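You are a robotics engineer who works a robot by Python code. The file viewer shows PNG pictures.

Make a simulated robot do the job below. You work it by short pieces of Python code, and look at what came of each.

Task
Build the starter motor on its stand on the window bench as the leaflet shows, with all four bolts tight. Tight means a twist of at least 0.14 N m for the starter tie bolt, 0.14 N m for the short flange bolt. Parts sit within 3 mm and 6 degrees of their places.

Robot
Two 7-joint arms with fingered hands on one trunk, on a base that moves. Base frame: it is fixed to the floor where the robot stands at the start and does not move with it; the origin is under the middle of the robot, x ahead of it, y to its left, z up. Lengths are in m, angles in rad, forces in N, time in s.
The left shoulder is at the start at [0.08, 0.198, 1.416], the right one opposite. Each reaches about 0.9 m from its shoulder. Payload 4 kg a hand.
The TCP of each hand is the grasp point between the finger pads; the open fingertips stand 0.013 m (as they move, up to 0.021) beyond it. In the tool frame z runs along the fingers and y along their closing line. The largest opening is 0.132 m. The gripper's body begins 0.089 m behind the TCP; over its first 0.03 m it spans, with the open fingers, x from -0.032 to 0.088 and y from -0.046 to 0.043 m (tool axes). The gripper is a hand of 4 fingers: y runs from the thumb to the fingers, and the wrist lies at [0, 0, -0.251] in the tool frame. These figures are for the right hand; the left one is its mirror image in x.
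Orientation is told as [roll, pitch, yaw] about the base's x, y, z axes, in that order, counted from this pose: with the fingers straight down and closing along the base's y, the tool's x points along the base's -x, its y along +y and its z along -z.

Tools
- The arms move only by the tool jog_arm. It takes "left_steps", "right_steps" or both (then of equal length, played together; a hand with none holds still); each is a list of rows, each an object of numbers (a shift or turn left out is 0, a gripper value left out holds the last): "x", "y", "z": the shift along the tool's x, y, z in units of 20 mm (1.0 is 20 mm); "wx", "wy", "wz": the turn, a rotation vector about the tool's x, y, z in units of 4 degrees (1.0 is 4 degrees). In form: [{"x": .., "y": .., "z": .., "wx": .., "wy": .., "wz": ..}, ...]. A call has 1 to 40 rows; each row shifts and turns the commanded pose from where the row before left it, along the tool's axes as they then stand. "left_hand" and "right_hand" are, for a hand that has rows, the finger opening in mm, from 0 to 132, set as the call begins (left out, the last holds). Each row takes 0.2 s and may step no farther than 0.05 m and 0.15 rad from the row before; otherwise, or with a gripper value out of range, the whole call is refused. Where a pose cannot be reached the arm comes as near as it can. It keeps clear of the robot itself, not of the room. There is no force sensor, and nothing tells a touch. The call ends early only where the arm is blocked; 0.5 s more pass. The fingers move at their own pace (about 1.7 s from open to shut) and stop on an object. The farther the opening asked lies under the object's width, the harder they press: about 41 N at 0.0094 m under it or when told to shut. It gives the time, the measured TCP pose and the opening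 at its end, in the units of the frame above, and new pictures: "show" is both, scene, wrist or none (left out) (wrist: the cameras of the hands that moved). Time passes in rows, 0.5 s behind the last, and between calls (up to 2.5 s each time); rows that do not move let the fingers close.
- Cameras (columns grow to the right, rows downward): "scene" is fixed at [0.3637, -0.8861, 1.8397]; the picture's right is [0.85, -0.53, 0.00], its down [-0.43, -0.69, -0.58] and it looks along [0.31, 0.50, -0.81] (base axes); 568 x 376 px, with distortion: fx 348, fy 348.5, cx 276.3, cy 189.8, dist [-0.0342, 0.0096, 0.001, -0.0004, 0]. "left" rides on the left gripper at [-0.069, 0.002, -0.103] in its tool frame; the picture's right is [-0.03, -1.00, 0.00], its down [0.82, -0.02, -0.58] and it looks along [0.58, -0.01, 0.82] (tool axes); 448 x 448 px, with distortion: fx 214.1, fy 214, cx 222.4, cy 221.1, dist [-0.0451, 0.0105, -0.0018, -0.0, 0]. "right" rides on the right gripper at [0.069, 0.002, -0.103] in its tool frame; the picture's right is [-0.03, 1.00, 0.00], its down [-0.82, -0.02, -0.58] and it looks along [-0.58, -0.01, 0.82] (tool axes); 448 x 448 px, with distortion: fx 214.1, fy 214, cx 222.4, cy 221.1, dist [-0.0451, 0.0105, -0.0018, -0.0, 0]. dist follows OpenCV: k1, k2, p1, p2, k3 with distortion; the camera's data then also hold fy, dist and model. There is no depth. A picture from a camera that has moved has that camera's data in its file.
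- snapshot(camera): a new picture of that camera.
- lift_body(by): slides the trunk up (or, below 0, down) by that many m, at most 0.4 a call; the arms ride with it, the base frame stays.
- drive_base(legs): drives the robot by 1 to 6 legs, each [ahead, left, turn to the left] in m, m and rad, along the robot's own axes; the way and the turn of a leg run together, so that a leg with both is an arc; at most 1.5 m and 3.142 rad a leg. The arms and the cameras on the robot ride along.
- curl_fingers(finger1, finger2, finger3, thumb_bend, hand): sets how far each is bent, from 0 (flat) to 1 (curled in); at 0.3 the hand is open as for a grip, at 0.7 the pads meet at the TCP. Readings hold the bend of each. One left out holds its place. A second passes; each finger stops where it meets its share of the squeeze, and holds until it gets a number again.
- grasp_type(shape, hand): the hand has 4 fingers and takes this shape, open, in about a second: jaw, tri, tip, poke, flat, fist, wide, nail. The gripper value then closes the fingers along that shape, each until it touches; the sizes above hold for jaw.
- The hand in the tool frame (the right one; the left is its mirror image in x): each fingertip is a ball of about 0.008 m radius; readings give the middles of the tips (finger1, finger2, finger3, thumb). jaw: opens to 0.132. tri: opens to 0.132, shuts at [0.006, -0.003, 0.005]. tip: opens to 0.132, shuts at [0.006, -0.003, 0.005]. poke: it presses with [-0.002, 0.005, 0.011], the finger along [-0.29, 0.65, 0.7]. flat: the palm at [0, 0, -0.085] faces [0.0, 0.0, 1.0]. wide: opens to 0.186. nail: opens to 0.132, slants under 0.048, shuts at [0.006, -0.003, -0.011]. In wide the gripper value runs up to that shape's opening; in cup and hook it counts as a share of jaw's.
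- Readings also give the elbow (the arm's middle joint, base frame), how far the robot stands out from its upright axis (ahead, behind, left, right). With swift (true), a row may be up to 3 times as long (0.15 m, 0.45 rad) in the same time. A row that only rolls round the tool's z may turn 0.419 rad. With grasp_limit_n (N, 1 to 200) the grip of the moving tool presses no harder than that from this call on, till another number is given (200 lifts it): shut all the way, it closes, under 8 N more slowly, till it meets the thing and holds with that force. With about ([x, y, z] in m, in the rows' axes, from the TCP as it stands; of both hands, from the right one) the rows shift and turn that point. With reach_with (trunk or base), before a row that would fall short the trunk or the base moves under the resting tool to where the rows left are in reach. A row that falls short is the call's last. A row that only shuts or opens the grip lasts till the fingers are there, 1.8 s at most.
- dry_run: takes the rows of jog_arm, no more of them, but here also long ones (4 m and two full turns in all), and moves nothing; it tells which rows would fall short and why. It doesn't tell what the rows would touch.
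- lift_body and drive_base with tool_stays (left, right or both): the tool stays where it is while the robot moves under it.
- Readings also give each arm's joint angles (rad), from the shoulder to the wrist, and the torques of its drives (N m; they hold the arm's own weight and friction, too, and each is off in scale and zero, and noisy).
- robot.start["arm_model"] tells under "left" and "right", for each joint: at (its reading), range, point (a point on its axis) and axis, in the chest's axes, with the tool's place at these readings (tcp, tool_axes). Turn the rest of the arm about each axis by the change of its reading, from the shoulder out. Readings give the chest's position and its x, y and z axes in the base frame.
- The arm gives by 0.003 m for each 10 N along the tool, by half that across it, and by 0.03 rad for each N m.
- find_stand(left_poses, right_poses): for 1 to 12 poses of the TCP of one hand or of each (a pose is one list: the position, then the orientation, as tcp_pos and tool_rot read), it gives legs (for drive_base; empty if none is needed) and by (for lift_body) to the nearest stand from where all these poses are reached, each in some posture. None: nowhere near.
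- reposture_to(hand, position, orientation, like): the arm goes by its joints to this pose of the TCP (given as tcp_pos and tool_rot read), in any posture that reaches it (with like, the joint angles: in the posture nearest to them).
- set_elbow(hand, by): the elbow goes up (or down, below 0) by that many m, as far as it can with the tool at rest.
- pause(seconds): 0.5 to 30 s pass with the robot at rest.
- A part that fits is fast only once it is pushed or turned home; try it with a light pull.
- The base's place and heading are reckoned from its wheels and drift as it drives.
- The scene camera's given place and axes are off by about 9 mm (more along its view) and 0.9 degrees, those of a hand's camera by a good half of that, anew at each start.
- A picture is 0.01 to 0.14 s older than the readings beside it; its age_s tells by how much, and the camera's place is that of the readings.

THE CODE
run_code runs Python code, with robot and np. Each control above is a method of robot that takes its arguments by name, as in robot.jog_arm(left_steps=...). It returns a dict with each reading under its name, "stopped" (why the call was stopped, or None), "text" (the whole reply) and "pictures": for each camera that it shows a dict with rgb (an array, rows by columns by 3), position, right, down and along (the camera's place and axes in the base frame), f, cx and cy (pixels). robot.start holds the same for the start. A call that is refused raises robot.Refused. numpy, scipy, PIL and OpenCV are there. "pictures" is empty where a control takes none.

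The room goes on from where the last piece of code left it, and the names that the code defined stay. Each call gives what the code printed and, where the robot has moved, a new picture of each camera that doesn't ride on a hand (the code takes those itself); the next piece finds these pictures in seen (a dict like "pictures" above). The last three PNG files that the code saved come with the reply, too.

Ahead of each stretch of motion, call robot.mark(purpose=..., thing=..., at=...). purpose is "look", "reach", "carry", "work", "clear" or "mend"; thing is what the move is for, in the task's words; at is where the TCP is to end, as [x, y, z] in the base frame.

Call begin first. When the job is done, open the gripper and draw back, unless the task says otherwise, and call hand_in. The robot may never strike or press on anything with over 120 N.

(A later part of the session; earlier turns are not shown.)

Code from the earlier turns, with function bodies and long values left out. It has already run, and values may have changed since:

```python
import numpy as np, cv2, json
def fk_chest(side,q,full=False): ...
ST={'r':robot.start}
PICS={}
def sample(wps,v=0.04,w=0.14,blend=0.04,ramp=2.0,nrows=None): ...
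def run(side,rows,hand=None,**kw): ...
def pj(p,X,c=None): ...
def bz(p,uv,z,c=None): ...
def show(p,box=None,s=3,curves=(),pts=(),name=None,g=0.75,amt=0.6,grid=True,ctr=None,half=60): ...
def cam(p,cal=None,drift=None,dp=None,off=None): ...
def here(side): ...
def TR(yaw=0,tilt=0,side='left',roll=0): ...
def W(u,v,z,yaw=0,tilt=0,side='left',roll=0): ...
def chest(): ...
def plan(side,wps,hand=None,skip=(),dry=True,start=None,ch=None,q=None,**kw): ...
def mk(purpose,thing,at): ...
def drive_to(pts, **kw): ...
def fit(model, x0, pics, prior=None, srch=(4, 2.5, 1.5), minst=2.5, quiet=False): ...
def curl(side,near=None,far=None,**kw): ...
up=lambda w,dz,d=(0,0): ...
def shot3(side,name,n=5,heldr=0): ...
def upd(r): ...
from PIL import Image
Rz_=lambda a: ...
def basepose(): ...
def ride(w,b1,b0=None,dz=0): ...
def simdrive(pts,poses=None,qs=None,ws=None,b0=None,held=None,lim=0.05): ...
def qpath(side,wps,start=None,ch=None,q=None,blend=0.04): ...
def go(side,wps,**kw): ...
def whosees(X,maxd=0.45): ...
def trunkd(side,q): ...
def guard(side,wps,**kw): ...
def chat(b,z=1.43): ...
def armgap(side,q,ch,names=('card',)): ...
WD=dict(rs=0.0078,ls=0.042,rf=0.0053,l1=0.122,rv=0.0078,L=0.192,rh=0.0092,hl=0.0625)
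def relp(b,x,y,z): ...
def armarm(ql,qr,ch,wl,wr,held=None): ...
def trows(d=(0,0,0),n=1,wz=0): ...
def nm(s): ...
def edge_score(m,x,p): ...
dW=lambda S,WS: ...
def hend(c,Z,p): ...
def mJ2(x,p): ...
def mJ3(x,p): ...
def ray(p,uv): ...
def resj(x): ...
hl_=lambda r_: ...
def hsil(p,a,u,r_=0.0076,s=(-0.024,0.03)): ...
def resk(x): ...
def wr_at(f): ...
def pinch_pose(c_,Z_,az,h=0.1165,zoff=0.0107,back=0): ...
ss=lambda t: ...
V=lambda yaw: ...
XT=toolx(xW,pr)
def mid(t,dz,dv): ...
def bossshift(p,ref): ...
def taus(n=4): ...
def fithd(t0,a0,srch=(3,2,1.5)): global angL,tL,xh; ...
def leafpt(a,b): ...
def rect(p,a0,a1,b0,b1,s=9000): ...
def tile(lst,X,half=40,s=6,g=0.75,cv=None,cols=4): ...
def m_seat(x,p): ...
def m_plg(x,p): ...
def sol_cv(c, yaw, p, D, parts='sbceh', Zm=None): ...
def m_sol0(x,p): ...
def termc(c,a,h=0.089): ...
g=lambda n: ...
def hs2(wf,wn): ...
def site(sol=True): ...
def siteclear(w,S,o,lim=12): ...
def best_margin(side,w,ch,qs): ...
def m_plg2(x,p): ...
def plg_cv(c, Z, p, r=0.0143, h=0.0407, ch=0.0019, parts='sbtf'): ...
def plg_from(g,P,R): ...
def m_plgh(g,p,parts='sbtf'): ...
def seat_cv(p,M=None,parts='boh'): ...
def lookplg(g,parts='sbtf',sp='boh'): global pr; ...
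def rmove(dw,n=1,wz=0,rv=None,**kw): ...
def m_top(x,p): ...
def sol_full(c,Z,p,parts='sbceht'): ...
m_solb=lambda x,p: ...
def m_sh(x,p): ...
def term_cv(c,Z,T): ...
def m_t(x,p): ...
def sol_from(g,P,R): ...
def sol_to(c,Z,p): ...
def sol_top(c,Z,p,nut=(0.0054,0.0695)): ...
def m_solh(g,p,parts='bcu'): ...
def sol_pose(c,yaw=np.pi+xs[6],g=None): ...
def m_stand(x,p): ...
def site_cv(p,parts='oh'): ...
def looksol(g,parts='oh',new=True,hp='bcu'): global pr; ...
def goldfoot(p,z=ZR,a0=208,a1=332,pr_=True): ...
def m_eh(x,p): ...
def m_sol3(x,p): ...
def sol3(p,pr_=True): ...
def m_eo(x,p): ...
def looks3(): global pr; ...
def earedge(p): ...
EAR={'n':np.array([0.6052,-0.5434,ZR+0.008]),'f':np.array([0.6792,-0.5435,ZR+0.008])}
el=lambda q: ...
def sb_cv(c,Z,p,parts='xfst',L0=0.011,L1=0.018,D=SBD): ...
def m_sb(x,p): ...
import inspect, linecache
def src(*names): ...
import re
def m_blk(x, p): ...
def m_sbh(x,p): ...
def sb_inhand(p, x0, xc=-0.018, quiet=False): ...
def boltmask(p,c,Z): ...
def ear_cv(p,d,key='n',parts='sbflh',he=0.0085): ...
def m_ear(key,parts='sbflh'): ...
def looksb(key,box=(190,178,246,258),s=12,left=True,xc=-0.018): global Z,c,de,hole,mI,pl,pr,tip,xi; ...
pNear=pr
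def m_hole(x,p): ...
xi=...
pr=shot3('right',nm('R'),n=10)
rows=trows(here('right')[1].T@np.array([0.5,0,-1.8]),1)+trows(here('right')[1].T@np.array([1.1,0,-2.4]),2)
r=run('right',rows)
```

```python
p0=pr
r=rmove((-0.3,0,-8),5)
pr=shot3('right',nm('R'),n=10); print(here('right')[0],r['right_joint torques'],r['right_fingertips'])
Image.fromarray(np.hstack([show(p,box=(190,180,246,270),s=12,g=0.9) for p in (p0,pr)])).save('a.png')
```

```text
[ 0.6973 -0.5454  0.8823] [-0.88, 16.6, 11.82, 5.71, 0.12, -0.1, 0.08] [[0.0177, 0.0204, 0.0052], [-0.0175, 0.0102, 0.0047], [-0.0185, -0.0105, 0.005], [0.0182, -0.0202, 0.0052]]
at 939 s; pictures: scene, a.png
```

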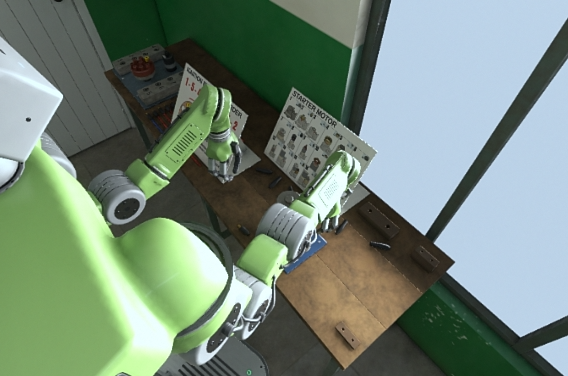

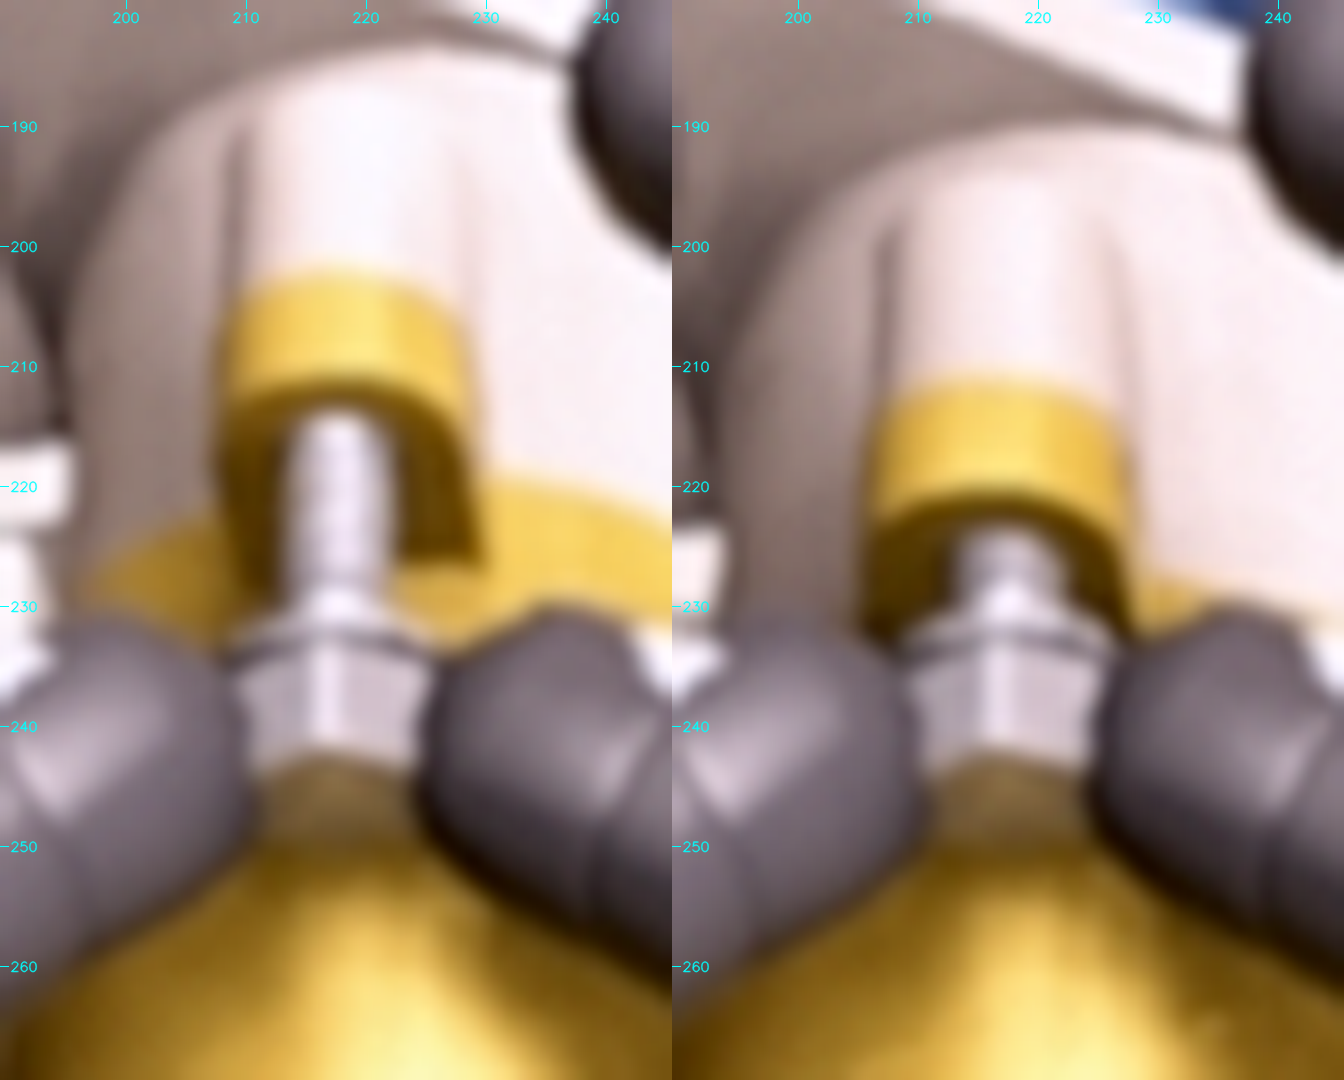

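```python
mk('clear','short flange bolt',up(here('right'),0.01,(0.018,-0.03))[0])
r=curl('right',far=0.62)
pr=shot3('right',nm('R'),n=10); pFar=pr
Image.fromarray(np.hstack([show(p,box=(185,190,249,270),s=12,g=0.9) for p in (pNear,pr)])).save('a.png')
```

```text
right tips [[0.0177, 0.0204, 0.0052], [-0.0186, 0.0204, 0.005], [-0.0181, -0.0205, 0.0056], [0.0182, -0.0202, 0.0052]] bend [0.63, 0.62, 0.63, 0.63] shape fingers grip 0.0249 t 940.1
at 940 s; pictures: scene, a.png
```

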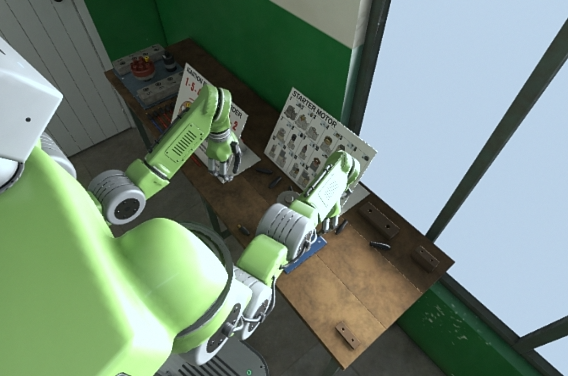

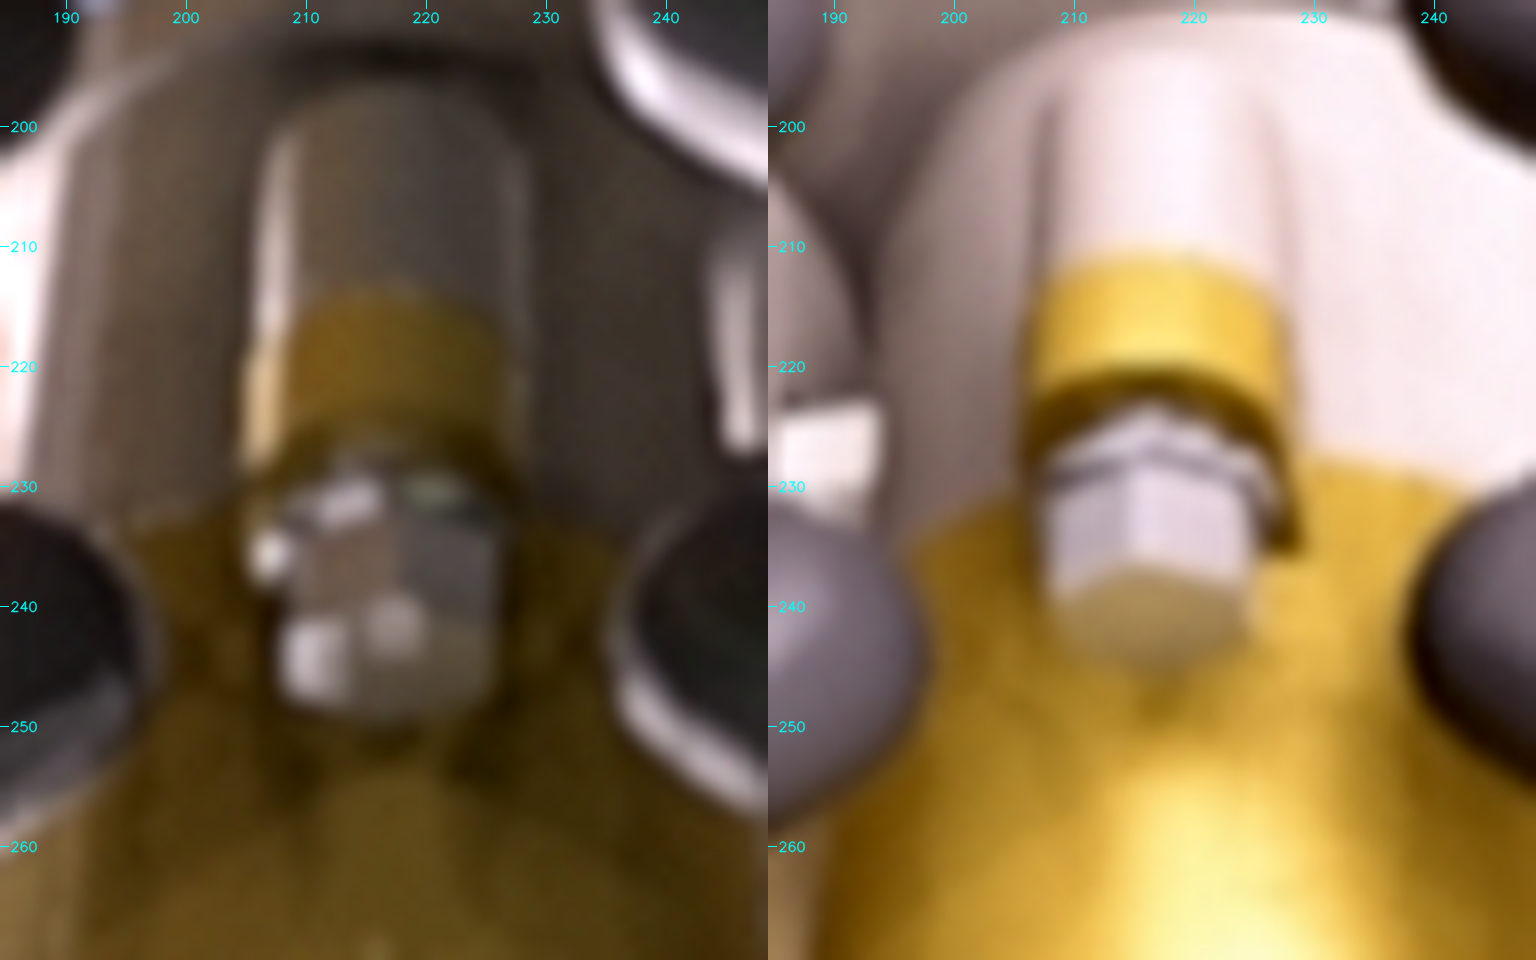

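```python
def m_hx(x,p): return sb_cv(x[:3],Rz_(x[3]),p,'x')
HX={}
for k,p,c0 in (('n',pNear,(216.7,245)),('f',pFar,(216.7,241))):
    c0=bz(p,c0,0.8815); cs_=[]
    for a in range(0,60,10):
        x_=fit(m_hx,np.r_[c0,np.radians(a)],[p],prior=[0.001,0.001,1e-5,0.3],srch=(1.5,1.2,1.2),minst=1.5,quiet=True); cs_.append((round(edge_score(m_hx,x_,p)),round((np.degrees(x_[3])+30)%60,1)))
    print(k,c0.round(4),sorted(cs_)[::-1])
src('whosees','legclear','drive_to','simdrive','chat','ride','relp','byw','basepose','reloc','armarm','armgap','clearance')
for X in ((-0.3,-0.4,0),(-0.3,0.1,0),(-0.5,-0.2,0.0)): print(X,whosees(np.array(X)))
```

```text
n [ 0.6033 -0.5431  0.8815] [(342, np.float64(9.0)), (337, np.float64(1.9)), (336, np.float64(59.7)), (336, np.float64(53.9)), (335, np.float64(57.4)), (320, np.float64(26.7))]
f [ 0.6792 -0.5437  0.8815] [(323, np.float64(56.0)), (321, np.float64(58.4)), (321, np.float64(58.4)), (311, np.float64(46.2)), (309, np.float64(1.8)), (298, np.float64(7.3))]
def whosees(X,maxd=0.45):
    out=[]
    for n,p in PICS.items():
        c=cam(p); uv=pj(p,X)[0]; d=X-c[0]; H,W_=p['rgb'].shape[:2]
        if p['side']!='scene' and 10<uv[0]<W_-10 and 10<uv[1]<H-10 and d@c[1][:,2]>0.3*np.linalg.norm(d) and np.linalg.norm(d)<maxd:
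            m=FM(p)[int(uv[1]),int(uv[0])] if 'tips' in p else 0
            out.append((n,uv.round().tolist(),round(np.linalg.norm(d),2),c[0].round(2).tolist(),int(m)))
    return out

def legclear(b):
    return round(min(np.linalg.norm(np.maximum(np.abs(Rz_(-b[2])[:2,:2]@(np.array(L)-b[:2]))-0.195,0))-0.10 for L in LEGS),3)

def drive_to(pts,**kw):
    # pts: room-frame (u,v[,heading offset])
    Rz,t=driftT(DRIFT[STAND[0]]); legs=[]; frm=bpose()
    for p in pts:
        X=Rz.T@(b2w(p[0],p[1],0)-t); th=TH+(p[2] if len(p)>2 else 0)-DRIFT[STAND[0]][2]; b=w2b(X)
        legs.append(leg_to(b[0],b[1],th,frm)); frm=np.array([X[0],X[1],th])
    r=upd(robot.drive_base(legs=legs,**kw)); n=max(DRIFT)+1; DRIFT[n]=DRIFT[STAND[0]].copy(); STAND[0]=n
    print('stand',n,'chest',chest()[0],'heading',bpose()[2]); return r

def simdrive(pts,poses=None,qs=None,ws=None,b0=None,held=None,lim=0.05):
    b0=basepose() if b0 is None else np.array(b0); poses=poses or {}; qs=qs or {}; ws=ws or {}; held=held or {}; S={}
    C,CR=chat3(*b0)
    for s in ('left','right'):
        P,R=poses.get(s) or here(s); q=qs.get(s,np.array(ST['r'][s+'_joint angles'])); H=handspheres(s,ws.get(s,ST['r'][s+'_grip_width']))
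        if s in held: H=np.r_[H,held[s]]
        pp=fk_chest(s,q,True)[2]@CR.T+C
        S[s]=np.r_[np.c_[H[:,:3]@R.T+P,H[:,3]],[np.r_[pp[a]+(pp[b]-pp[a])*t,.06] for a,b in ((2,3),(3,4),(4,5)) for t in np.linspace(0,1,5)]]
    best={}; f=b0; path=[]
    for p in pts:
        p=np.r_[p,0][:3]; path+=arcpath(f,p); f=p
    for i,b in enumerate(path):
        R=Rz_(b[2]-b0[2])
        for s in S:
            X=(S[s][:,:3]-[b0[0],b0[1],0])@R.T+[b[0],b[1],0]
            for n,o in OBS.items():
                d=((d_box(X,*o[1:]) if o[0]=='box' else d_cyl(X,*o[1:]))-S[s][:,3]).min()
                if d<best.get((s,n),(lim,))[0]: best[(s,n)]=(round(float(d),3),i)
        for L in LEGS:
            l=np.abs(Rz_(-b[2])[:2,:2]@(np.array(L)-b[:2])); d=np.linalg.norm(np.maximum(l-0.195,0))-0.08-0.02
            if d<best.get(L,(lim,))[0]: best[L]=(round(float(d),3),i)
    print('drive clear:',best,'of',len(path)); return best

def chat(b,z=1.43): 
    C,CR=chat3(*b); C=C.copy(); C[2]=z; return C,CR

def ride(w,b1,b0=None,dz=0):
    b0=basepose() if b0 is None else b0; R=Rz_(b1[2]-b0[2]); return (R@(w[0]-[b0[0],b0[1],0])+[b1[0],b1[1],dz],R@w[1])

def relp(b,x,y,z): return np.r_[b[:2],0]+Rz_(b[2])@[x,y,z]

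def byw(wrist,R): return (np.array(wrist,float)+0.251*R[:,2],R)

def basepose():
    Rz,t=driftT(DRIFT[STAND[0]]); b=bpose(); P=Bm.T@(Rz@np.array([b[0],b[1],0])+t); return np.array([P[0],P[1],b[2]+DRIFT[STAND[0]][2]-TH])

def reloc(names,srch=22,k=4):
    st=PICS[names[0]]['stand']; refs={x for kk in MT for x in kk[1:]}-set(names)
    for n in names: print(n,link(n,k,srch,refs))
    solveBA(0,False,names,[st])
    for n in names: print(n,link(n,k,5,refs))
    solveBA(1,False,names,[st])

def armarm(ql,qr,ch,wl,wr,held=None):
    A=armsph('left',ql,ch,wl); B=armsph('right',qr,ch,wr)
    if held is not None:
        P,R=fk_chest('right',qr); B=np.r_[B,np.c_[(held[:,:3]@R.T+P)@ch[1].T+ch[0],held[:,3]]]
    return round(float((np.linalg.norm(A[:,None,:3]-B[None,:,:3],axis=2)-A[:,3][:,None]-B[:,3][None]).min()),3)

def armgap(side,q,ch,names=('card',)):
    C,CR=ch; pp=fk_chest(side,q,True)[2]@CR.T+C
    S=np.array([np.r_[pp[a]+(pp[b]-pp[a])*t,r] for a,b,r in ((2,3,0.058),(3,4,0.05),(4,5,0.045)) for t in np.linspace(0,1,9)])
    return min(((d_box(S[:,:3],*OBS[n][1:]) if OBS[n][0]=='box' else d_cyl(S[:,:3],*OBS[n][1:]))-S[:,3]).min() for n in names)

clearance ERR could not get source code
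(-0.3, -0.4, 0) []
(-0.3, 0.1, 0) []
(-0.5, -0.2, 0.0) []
at 940 s; pictures: none, as the robot has not moved
```

```python
HX={'n':1.0,'f':58.0}
def floorview(p,u0=-1.0,u1=0.7,v0=-1.0,v1=0.8,res=0.004,z=0.0):
    us=np.arange(u1,u0,-res); vs=np.arange(v1,v0,-res); U,Vv=np.meshgrid(us,vs,indexing='ij'); X=np.c_[U.ravel(),Vv.ravel(),np.full(U.size,z)]
    c_=cam(p); d=X-c_[0]; ok=(d@c_[1][:,2])>0.5*np.linalg.norm(d,axis=1); uv=pj(p,X); uv[~ok]=-10
    return cv2.remap(p['rgb'],uv[:,0].reshape(U.shape).astype(np.float32),uv[:,1].reshape(U.shape).astype(np.float32),cv2.INTER_CUBIC)
cand=[]
for n,p in PICS.items():
    if p['side']=='scene': continue
    c_=cam(p); s=0
    for X in ((-0.3,-0.4,0),(-0.3,0.1,0),(-0.6,-0.2,0),(0.06,0.15,0),(-0.2,-0.15,0)):
        X=np.array(X,float); uv=pj(p,X)[0]; d=X-c_[0]; s+=(10<uv[0]<438 and 10<uv[1]<300 and d@c_[1][:,2]>0.5*np.linalg.norm(d))
    if s>=4: cand.append((n,s,p['stand']))
print(cand)
seen_=set(); ims=[]
for n,s,st in cand[::-1]:
    if st in seen_: continue
    seen_.add(st); im=(255*(floorview(PICS[n])/255.)**0.7).astype(np.uint8); cv2.putText(im,n,(5,20),0,0.7,(255,255,0),2)
    for u,v in ((0.115,0.048),(0.03,0.21),(0,0)): cv2.circle(im,(int((0.8-v)/0.004),int((0.7-u)/0.004)),4,(255,0,0),1)
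    ims.append(im)
ims=(ims+[ims[0]*0]*8)[:8]; Image.fromarray(np.vstack([np.hstack(ims[:4]),np.hstack(ims[4:])])).save('a.png')
```

```text
[('L1', np.int64(5), 1), ('L0', np.int64(5), 0), ('L52', np.int64(4), 4), ('R54', np.int64(5), 8), ('R55', np.int64(5), 8), ('R56', np.int64(5), 8), ('R57', np.int64(5), 8), ('R58', np.int64(5), 8), ('R59', np.int64(5), 8), ('R60', np.int64(5), 8), ('R77', np.int64(4), 10), ('L111', np.int64(4), 10), ('R78', np.int64(4), 10), ('L112', np.int64(4), 10), ('L113', np.int64(4), 10), ('L114', np.int64(4), 10), ('L115', np.int64(4), 10), ('L116', np.int64(4), 10), ('L117', np.int64(5), 11), ('R79', np.int64(5), 11), ('L141', np.int64(5), 12), ('L143', np.int64(5), 13), ('L144', np.int64(5), 13), ('L145', np.int64(5), 13), ('L146', np.int64(5), 13), ('R126', np.int64(5), 13), ('R127', np.int64(5), 13), ('R128', np.int64(5), 13), ('R129', np.int64(5), 13), ('R130', np.int64(5), 13), ('R131', np.int64(5), 13), ('R132', np.int64(5), 13), ('R133', np.int64(5), 13), ('R134', np.int64(5), 13), ('R135', np.int64(5), 13), ('R136', np.int64(5), 13), ('R137', np.int64(5), 13), ('R138', np.int64(5), 13), ('R139', np.int64(5), 13), ('R140', np.int64(5), 13), ('R157', np.int64(4), 15), ('R158', np.int64(4), 15), ('R159', np.int64(4), 15), ('R160', np.int64(4), 15), ('R161', np.int64(4), 15), ('R162', np.int64(4), 15), ('L200', np.int64(5), 15), ('R163', np.int64(4), 15), ('R164', np.int64(4), 15), ('R165', np.int64(4), 15), ('R166', np.int64(4), 15), ('R167', np.int64(4), 15), ('R168', np.int64(4), 15), ('R169', np.int64(4), 15), ('L213', np.int64(5), 15), ('L218', np.int64(5), 15), ('L219', np.int64(5), 15), ('L224', np.int64(5), 15), ('L229', np.int64(5), 15), ('L234', np.int64(5), 15), ('L239', np.int64(5), 15), ('L240', np.int64(5), 15), ('L245',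 np.int64(5), 15), ('L250', np.int64(5), 15), ('L255', np.int64(4), 15), ('L256', np.int64(5), 15), ('L260', np.int64(4), 15), ('L261', np.int64(5), 15), ('L262', np.int64(5), 15), ('L263', np.int64(5), 15), ('L264', np.int64(5), 15), ('L265', np.int64(5), 15), ('L266', np.int64(5), 15), ('L267', np.int64(4), 15), ('L268', np.int64(5), 15), ('L269', np.int64(5), 15), ('L270', np.int64(5), 15), ('L272', np.int64(5), 15), ('L274', np.int64(5), 15), ('L276', np.int64(5), 15), ('L278', np.int64(5), 15), ('L281', np.int64(5), 15), ('L285', np.int64(5), 15), ('L286', np.int64(5), 15), ('L292', np.int64(5), 15), ('L293', np.int64(5), 15), ('L298', np.int64(4), 15), ('L299', np.int64(4), 15), ('L307', np.int64(5), 15), ('L308', np.int64(5), 15), ('L309', np.int64(5), 15), ('L310', np.int64(5), 15), ('L311', np.int64(5), 15), ('L312', np.int64(5), 15), ('L313', np.int64(5), 15), ('R244', np.int64(4), 16), ('R245', np.int64(4), 16), ('R246', np.int64(4), 16), ('R247', np.int64(4), 16), ('R248', np.int64(4), 16), ('R253', np.int64(4), 16), ('R254', np.int64(4), 16), ('R255', np.int64(4), 16), ('R256', np.int64(4), 16), ('R257', np.int64(4), 16), ('R258', np.int64(4), 16), ('R259', np.int64(4), 16), ('R260', np.int64(4), 16), ('R261', np.int64(4), 16), ('R262', np.int64(4), 16), ('R263', np.int64(4), 16), ('R264', np.int64(4), 16), ('R265', np.int64(4), 16), ('R266', np.int64(4), 16), ('R267', np.int64(4), 16), ('R268', np.int64(4), 16), ('R269', np.int64(4), 16), ('R290', np.int64(5), 17), ('R291', np.int64(5), 17), ('R292', np.int64(5), 17), ('R293', np.int64(5), 17), ('R294', np.int64(5), 17), ('R295', np.int64(5), 17), ('R296', np.int64(5), 17)]
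at 940 s; pictures: a.png
```

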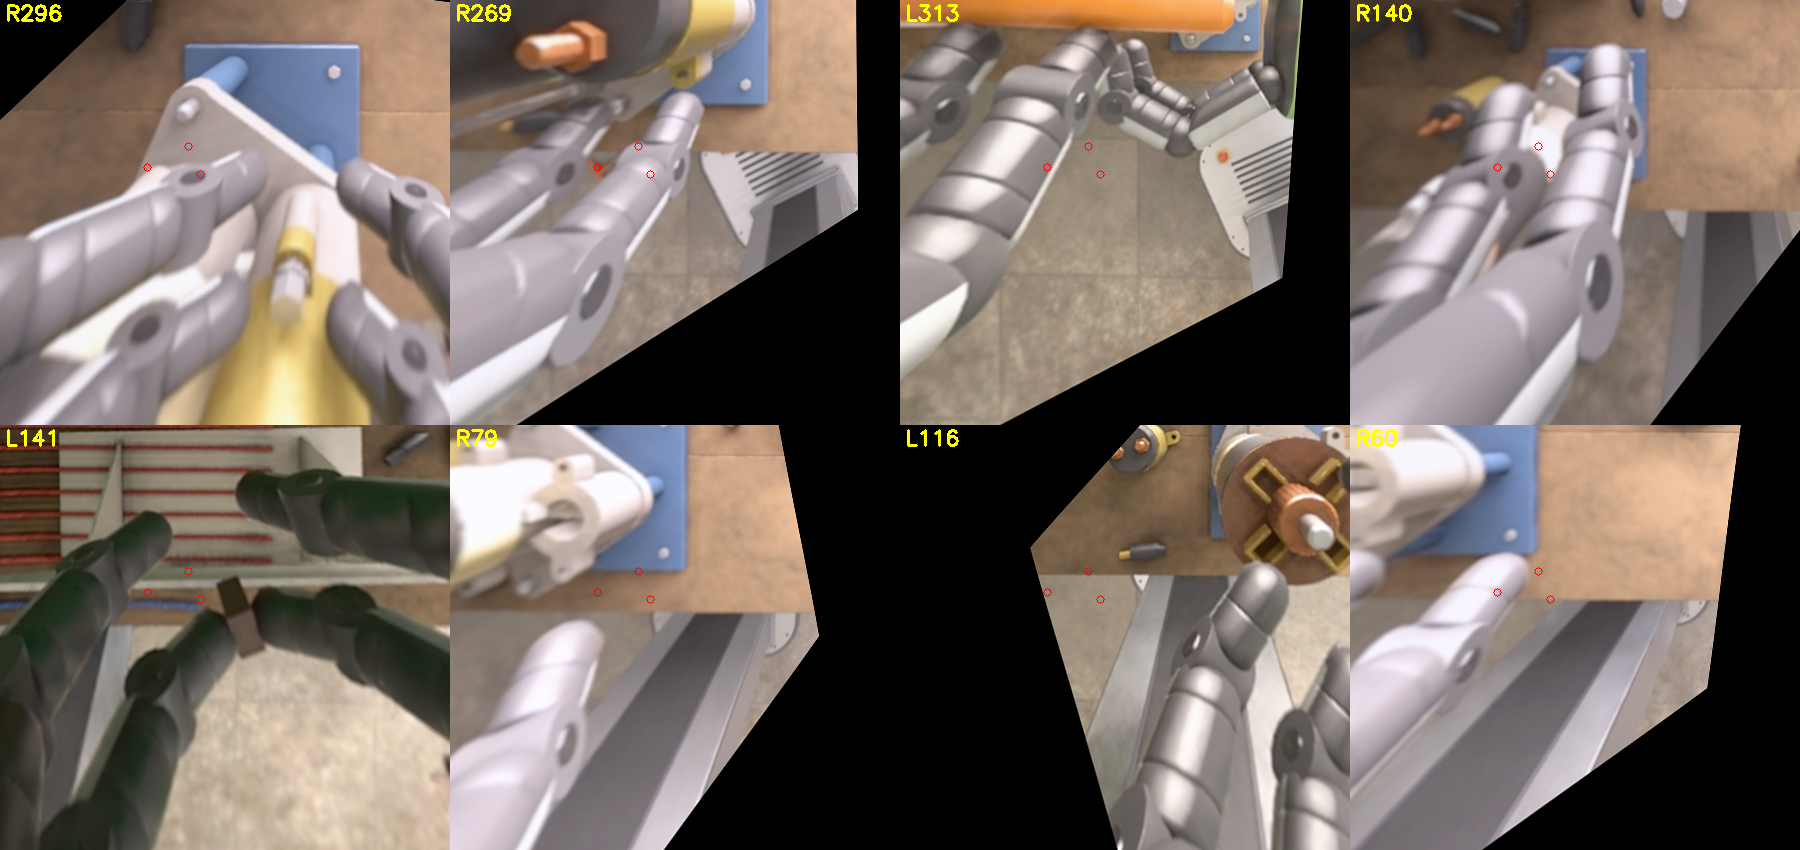

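```python
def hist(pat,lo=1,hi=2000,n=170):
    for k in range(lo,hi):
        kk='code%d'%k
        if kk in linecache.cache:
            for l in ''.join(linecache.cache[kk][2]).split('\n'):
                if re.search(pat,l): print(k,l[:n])
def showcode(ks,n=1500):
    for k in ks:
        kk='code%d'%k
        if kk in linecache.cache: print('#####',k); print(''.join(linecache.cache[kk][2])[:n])
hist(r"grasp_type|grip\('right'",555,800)
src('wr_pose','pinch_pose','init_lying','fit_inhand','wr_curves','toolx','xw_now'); print(WD,XT)
```

```text
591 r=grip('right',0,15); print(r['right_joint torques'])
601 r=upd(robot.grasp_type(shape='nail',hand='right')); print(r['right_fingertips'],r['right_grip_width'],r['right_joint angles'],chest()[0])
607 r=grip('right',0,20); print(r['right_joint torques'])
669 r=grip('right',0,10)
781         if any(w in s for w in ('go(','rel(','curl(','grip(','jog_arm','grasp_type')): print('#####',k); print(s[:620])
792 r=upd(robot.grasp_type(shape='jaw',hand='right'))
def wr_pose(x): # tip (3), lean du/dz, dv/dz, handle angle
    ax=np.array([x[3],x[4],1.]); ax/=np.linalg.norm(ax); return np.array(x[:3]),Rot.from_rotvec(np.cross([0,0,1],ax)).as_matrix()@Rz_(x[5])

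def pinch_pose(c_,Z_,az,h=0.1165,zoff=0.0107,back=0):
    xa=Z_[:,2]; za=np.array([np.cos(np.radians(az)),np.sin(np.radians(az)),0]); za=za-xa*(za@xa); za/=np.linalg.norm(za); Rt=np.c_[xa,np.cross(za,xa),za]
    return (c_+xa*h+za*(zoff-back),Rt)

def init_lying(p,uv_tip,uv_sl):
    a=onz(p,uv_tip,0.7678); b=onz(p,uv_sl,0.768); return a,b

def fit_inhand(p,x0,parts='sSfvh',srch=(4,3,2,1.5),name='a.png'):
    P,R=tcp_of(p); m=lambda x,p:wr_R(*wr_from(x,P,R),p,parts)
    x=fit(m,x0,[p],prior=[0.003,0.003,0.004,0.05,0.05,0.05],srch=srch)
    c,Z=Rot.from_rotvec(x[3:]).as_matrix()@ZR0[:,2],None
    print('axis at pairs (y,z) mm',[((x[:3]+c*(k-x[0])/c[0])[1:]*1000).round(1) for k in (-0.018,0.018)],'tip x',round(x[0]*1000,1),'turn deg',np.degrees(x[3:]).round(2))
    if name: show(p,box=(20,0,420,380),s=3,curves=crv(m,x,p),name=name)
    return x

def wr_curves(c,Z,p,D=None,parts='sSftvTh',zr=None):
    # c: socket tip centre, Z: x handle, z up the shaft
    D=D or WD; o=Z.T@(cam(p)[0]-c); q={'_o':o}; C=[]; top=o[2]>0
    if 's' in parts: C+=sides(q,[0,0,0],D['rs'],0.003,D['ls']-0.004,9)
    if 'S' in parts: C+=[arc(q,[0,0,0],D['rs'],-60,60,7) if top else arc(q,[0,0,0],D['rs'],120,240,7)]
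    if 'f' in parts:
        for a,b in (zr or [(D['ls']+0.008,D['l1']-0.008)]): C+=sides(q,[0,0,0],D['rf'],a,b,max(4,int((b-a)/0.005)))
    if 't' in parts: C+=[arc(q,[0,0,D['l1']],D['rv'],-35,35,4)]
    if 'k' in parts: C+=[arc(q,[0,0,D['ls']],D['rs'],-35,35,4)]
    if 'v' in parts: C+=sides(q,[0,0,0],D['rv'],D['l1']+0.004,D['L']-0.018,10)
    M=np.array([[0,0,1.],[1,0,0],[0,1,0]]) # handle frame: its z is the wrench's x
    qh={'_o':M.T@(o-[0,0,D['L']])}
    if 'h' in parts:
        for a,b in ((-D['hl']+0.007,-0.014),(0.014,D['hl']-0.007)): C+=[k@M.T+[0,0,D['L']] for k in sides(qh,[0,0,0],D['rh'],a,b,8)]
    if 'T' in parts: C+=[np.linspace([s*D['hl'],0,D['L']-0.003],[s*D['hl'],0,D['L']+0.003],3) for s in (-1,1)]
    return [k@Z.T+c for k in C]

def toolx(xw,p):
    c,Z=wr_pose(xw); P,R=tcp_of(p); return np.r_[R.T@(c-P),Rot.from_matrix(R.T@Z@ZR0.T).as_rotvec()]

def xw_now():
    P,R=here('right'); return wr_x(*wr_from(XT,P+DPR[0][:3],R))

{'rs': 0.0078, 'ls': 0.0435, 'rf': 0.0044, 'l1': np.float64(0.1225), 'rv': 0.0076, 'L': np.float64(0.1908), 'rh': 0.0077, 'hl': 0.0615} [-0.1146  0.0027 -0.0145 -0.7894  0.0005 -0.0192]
at 940 s; pictures: none, as the robot has not moved
```

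```python
b0=basepose(); h=here('right'); hd=np.degrees(b0[2])
BF=np.array([0.06,-0.365,np.radians(100)])
T1=(relp(b0,0.475,-0.135,1.045),V(hd+20))
rw=[up(h,0.014,(0.005,0.001)),up(h,0.02,(0.014,-0.008)),W(0.712,-0.60,0.92,-177,12,'right'),W(0.675,-0.63,1.0,-160,5,'right'),T1]
print(T1[0],T1[1].round(2),TR(hd+20-180,0,'right').round(2))
print(guard('right',rw,blend=0.02)); qe=plan('right',rw,hand=25,blend=0.02)
sq=sample([h]+rw,v=0.004,w=0.05,blend=0.02,ramp=0); print([siteclear(w,hs2(0.025,0.025),site(),lim=7) for w in sq[:30:2]])
ql=np.array(ST['r']['left_joint angles']); print('armarm',armarm(ql,qe,chest(),0.011,0.025))
simdrive([BF],poses={'right':T1},qs={'right':qe})
G=np.array([0.062,0.149,-0.003])
for cz in (0.60,0.64,0.68,0.72):
    ch=chat(BF,cz); T1b=ride(T1,BF,b0,cz-chest()[0][2]); wp=[(G+[0,0,0.06],V(118)),(G,V(118))]
    Q=qpath('right',wp,start=T1b,ch=ch,q=qe); P,R=fk_chest('right',Q[-1]); pp=fk_chest('right',Q[-1],True)[2]@ch[1].T+ch[0]
    print(cz,Q[-1].round(2),np.linalg.norm(P@ch[1].T+ch[0]-G).round(4),min(trunkd('right',q) for q in Q).round(3),armarm(ql,Q[-1],ch,0.011,0.03),'elbow',pp[3].round(2))
```

```text
[ 0.6161 -0.5676  1.045 ] [[ 0.82  0.57  0.  ]
 [ 0.57 -0.82  0.  ]
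 [ 0.    0.   -1.  ]] [[ 0.82  0.57  0.  ]
 [ 0.57 -0.82  0.  ]
 [ 0.    0.   -1.  ]]
0.111
right 9 rows; every row is in reach | close: {('hand', 'motor'): (0.007, 0), ('hand', 'boss'): (0.024, 0), ('hand', 'ear2'): (0.007, 0), ('hand', 'bolt2'): (0.008, 0), ('hand', 'se2'): (0.016, 0), ('hand', 'solenoid'): (0.007, 0)} of 27 | ik 0.0003 [-0.16 -0.44  1.65  0.74  1.03 -2.55  2.41]
[{'cap': 6.2, 'sol': 6.2}, {}, {}, {}, {}, {}, {}, {}, {}, {}, {}, {}, {}, {}, {}]
armarm 0.153
drive clear: {('right', 'motor'): (0.041, 2), ('right', 'comm'): (0.027, 2), ('right', 'ear1b'): (0.038, 2), ('right', 'bolt1'): (0.042, 2), ('right', 'ear2'): (0.047, 2)} of 20
0.6 [-0.24 -0.01  0.75  0.67  0.51 -1.69  2.01] 0.0001 0.112 0.148 elbow [ 0.18 -0.12  0.33]
0.64 [-0.24  0.09  0.61  0.59  0.45 -1.54  1.95] 0.0002 0.112 0.151 elbow [ 0.18 -0.11  0.37]
0.68 [-0.24  0.24  0.42  0.49  0.38 -1.36  1.88] 0.0 0.112 0.16 elbow [ 0.17 -0.09  0.41]
0.72 [-0.24  0.52  0.09  0.33  0.3  -1.1   1.79] 0.0001 0.112 0.174 elbow [ 0.15 -0.06  0.46]
at 940 s; pictures: scene
```

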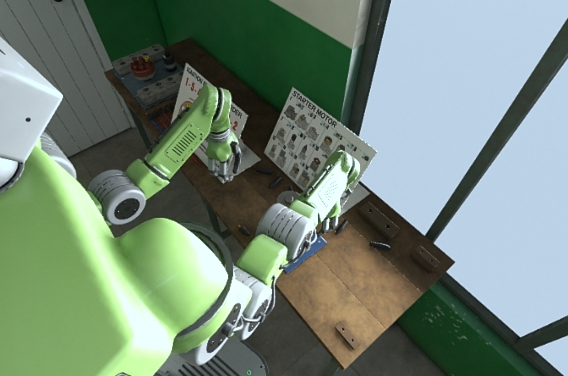

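```python
T1=(relp(b0,0.49,-0.145,1.048),V(hd+20)); rw[-1]=T1
mk('clear','short flange bolt',T1[0])
r=go('right',rw,hand=25,v=0.025,blend=0.02,ramp=3.5,post=0); print(chest()[0],here('left')[0])
simdrive([BF]); pr=shot3('right',nm('R'),n=6); pl=shot3('left',nm('L'),n=6)
Image.fromarray(np.hstack([show(pr,s=2),show(pl,ctr=EAR['n'],half=56,s=8)])).save('a.png')
```

```text
right 14 rows; at [ 0.633  -0.5718  1.0477] err mm [-0.2  1.7 -0.3] deg [-0.24 -0.1  -0.08] grip 0.0245 q [-0.145, -0.372, 1.684, 0.618, 0.974, -2.494, 2.344] t 943.3
[ 0.1269 -0.5573  1.3927] [ 0.539  -0.307   1.0506]
drive clear: {('right', 'motor'): (0.044, 3), ('right', 'comm'): (0.03, 1), ('right', 'ear2'): (0.043, 2), ('right', 'ear1b'): (0.041, 2), ('right', 'bolt1'): (0.047, 2), ('right', 'bolt2'): (0.049, 2)} of 20
at 943 s; pictures: scene, a.png
```

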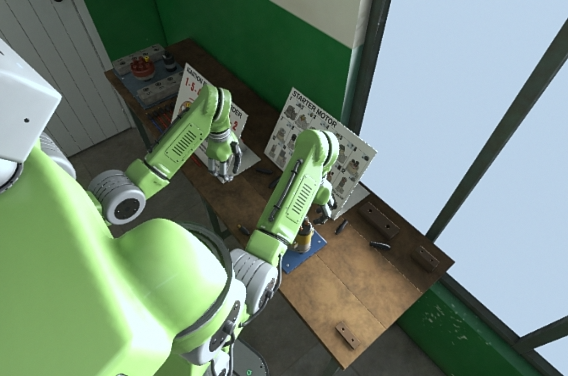

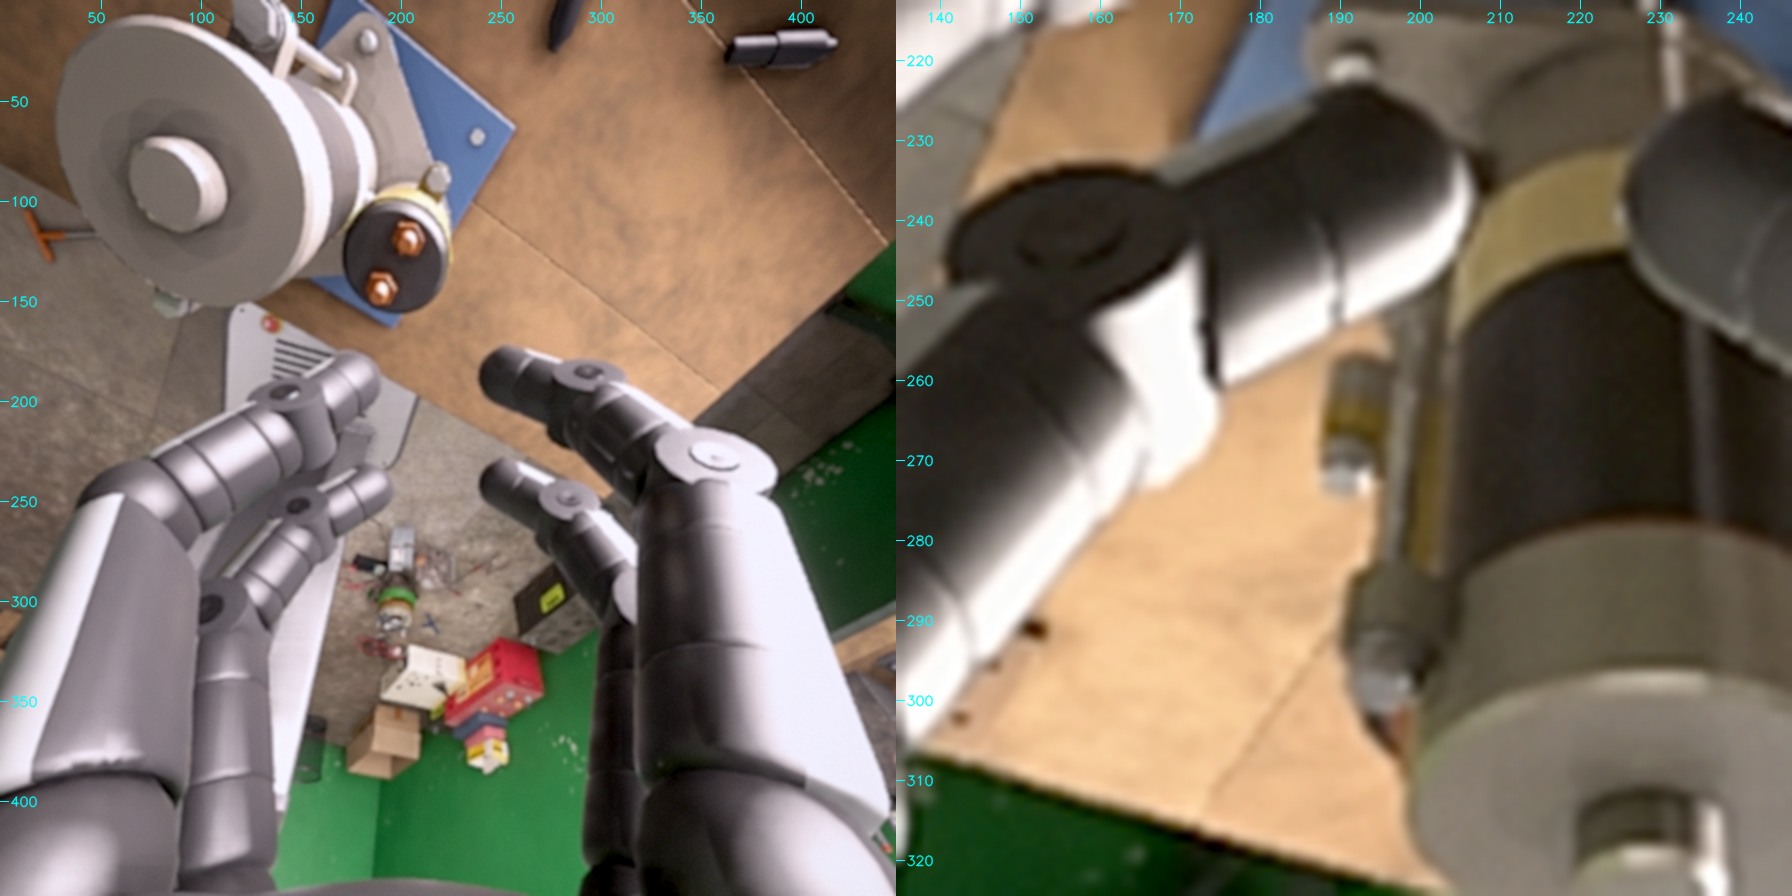

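```python
for uv in ((20,117),(13,104),(26,130),(49,117),(200,265),(180,282),(270,285)): print(uv,bz(pr,uv,0.008).round(3))
show(pr,box=(0,90,80,150),s=14,g=0.7,name='a.png');
```

```text
(20, 117) [0.018 0.205 0.008]
(13, 104) [0.064 0.239 0.008]
(26, 130) [-0.033  0.174  0.008]
(49, 117) [0.095 0.081 0.008]
(200, 265) [-0.405 -1.054  0.008]
(180, 282) [-0.667 -1.014  0.008]
(270, 285) [-0.305 -1.662  0.008]
a.png R297 box (0, 90, 80, 150) s 14
at 943 s; pictures: a.png
```

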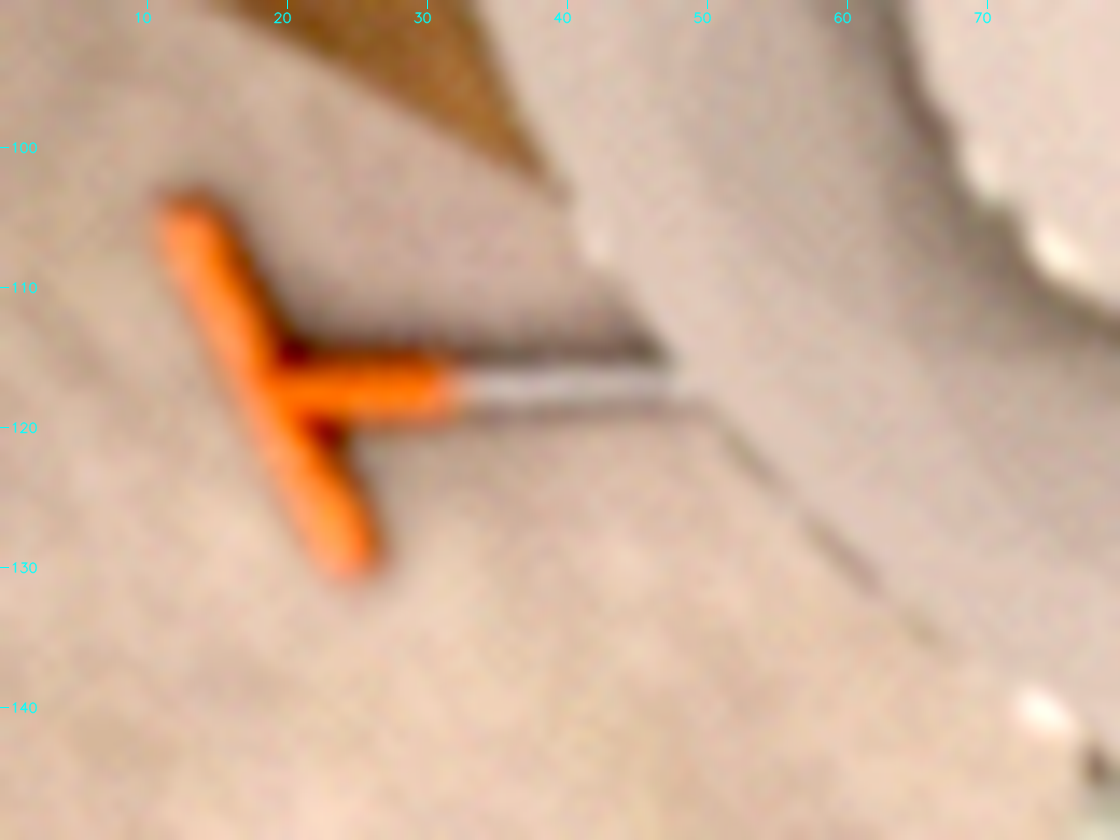

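```python
G=np.array([0.054,0.147,0.0]); BF=np.array([0.055,-0.365,np.radians(100)])
mk('mend','socket wrench',G)
r=drive_to([BF]); print(r['text'].split('\n')[0],basepose())
pr=shot3('right',nm('R'),n=6); pl=shot3('left',nm('L'),n=6)
Image.fromarray(np.hstack([show(pr,s=2,pts=[G]),show(pl,s=2,pts=[G])])).save('a.png')
```

```text
stand 18 chest [ 0.0554 -0.3625  1.3926] heading 1.881
t: 947.2 [ 0.055  -0.3635  1.777 ]
at 947 s; pictures: scene, a.png
```

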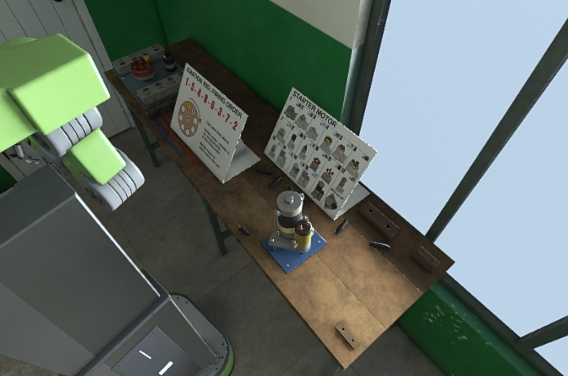

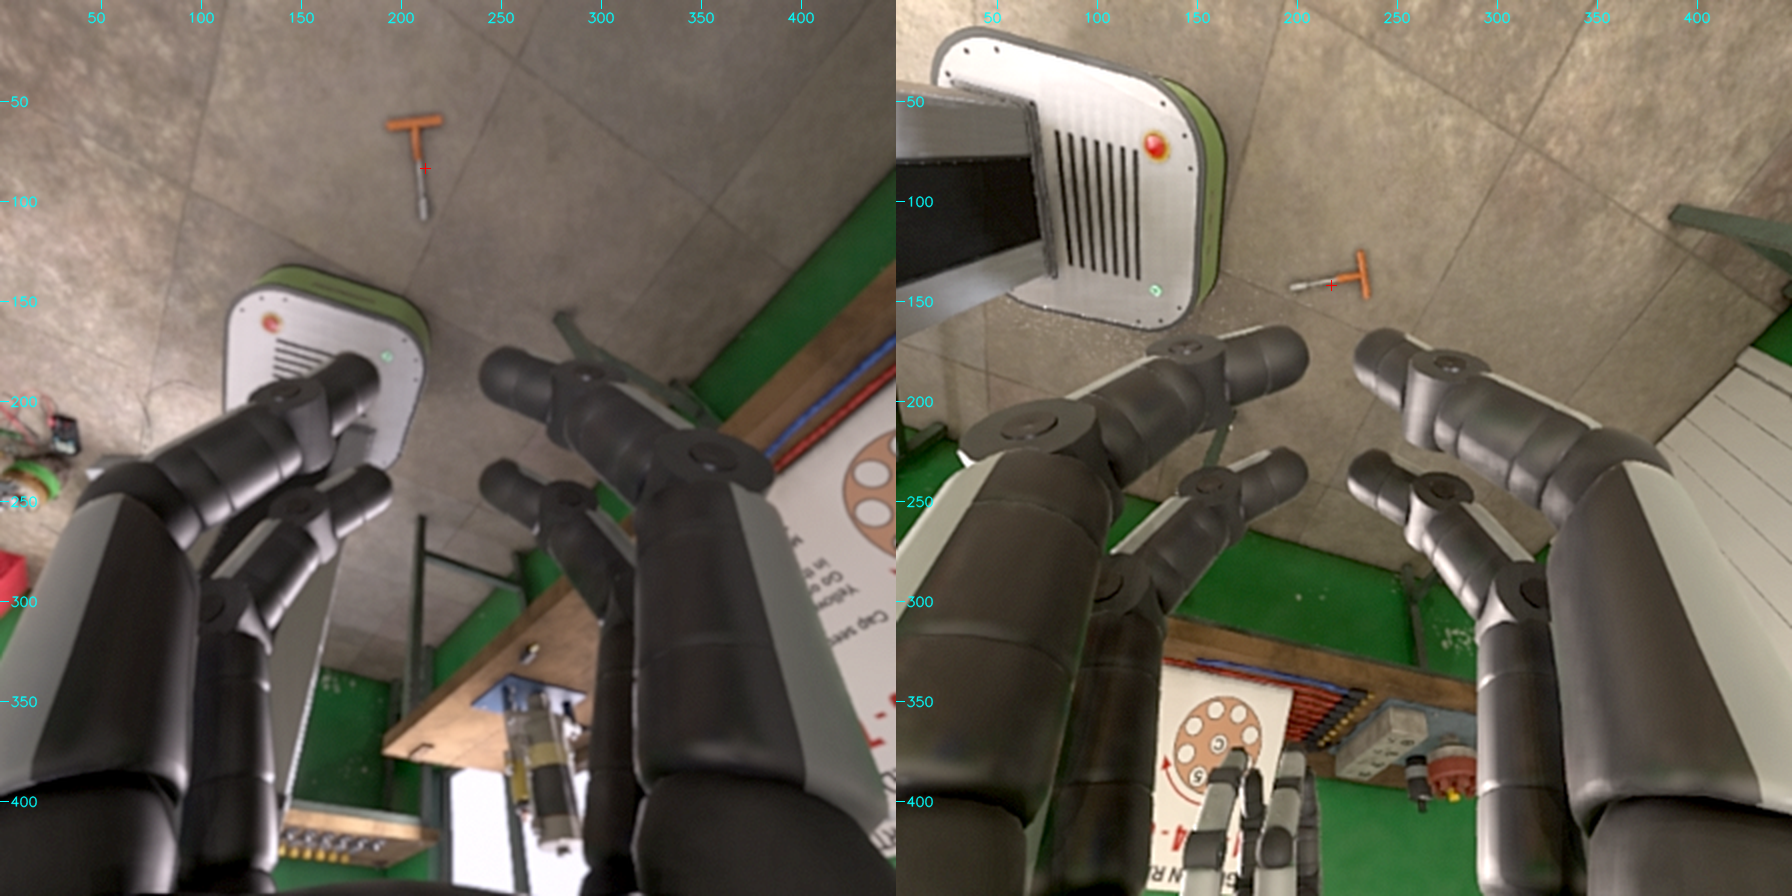

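```python
for p,a,b in ((pr,(211.5,109.5),(207,60.8)),(pl,(196.5,143),(233.5,136.5))):
    A,B=bz(p,a,0.008),bz(p,b,0.008); print(A.round(4),B.round(4),np.linalg.norm(B-A).round(3),np.degrees(np.arctan2(*(B-A)[1::-1])).round(1))
print('arms to bench',[(s,armgap(s,np.array(ST['r'][s+'_joint angles']),(chest()[0]-[0,0,0.6],chest()[1]),('bench',)).round(3)) for s in ('left','right')])
r=upd(robot.lift_body(by=-0.4)); print(r['text'].split('\n')[0],r['stopped'])
if not r['stopped']:
    r=upd(robot.lift_body(by=-0.355)); print(r['text'].split('\n')[0],r['stopped'],chest()[0],here('right')[0],here('left')[0])
r=upd(robot.grasp_type(shape='nail',hand='right')); print(r['right_fingertips'],r['right_grip_width'])
pr=shot3('right',nm('R'),n=6); pl=shot3('left',nm('L'),n=6)
Image.fromarray(np.hstack([show(pr,s=2,pts=[G]),show(pl,s=2,pts=[G])])).save('a.png')
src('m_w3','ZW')
```

```text
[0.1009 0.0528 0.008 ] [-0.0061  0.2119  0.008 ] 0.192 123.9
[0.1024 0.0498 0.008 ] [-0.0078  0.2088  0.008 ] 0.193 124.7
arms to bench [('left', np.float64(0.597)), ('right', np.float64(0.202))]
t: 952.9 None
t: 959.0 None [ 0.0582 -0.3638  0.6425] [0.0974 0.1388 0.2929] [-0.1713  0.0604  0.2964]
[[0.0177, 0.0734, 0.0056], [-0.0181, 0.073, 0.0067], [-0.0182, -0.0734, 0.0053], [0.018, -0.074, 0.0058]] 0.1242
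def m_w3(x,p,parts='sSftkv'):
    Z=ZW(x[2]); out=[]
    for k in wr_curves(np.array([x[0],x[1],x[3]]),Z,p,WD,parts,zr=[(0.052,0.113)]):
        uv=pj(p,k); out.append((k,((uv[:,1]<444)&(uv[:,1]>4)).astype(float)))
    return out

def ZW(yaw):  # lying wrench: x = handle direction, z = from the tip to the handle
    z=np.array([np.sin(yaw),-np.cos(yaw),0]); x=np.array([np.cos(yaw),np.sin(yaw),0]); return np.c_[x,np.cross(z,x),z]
at 960 s; pictures: scene, a.png
```

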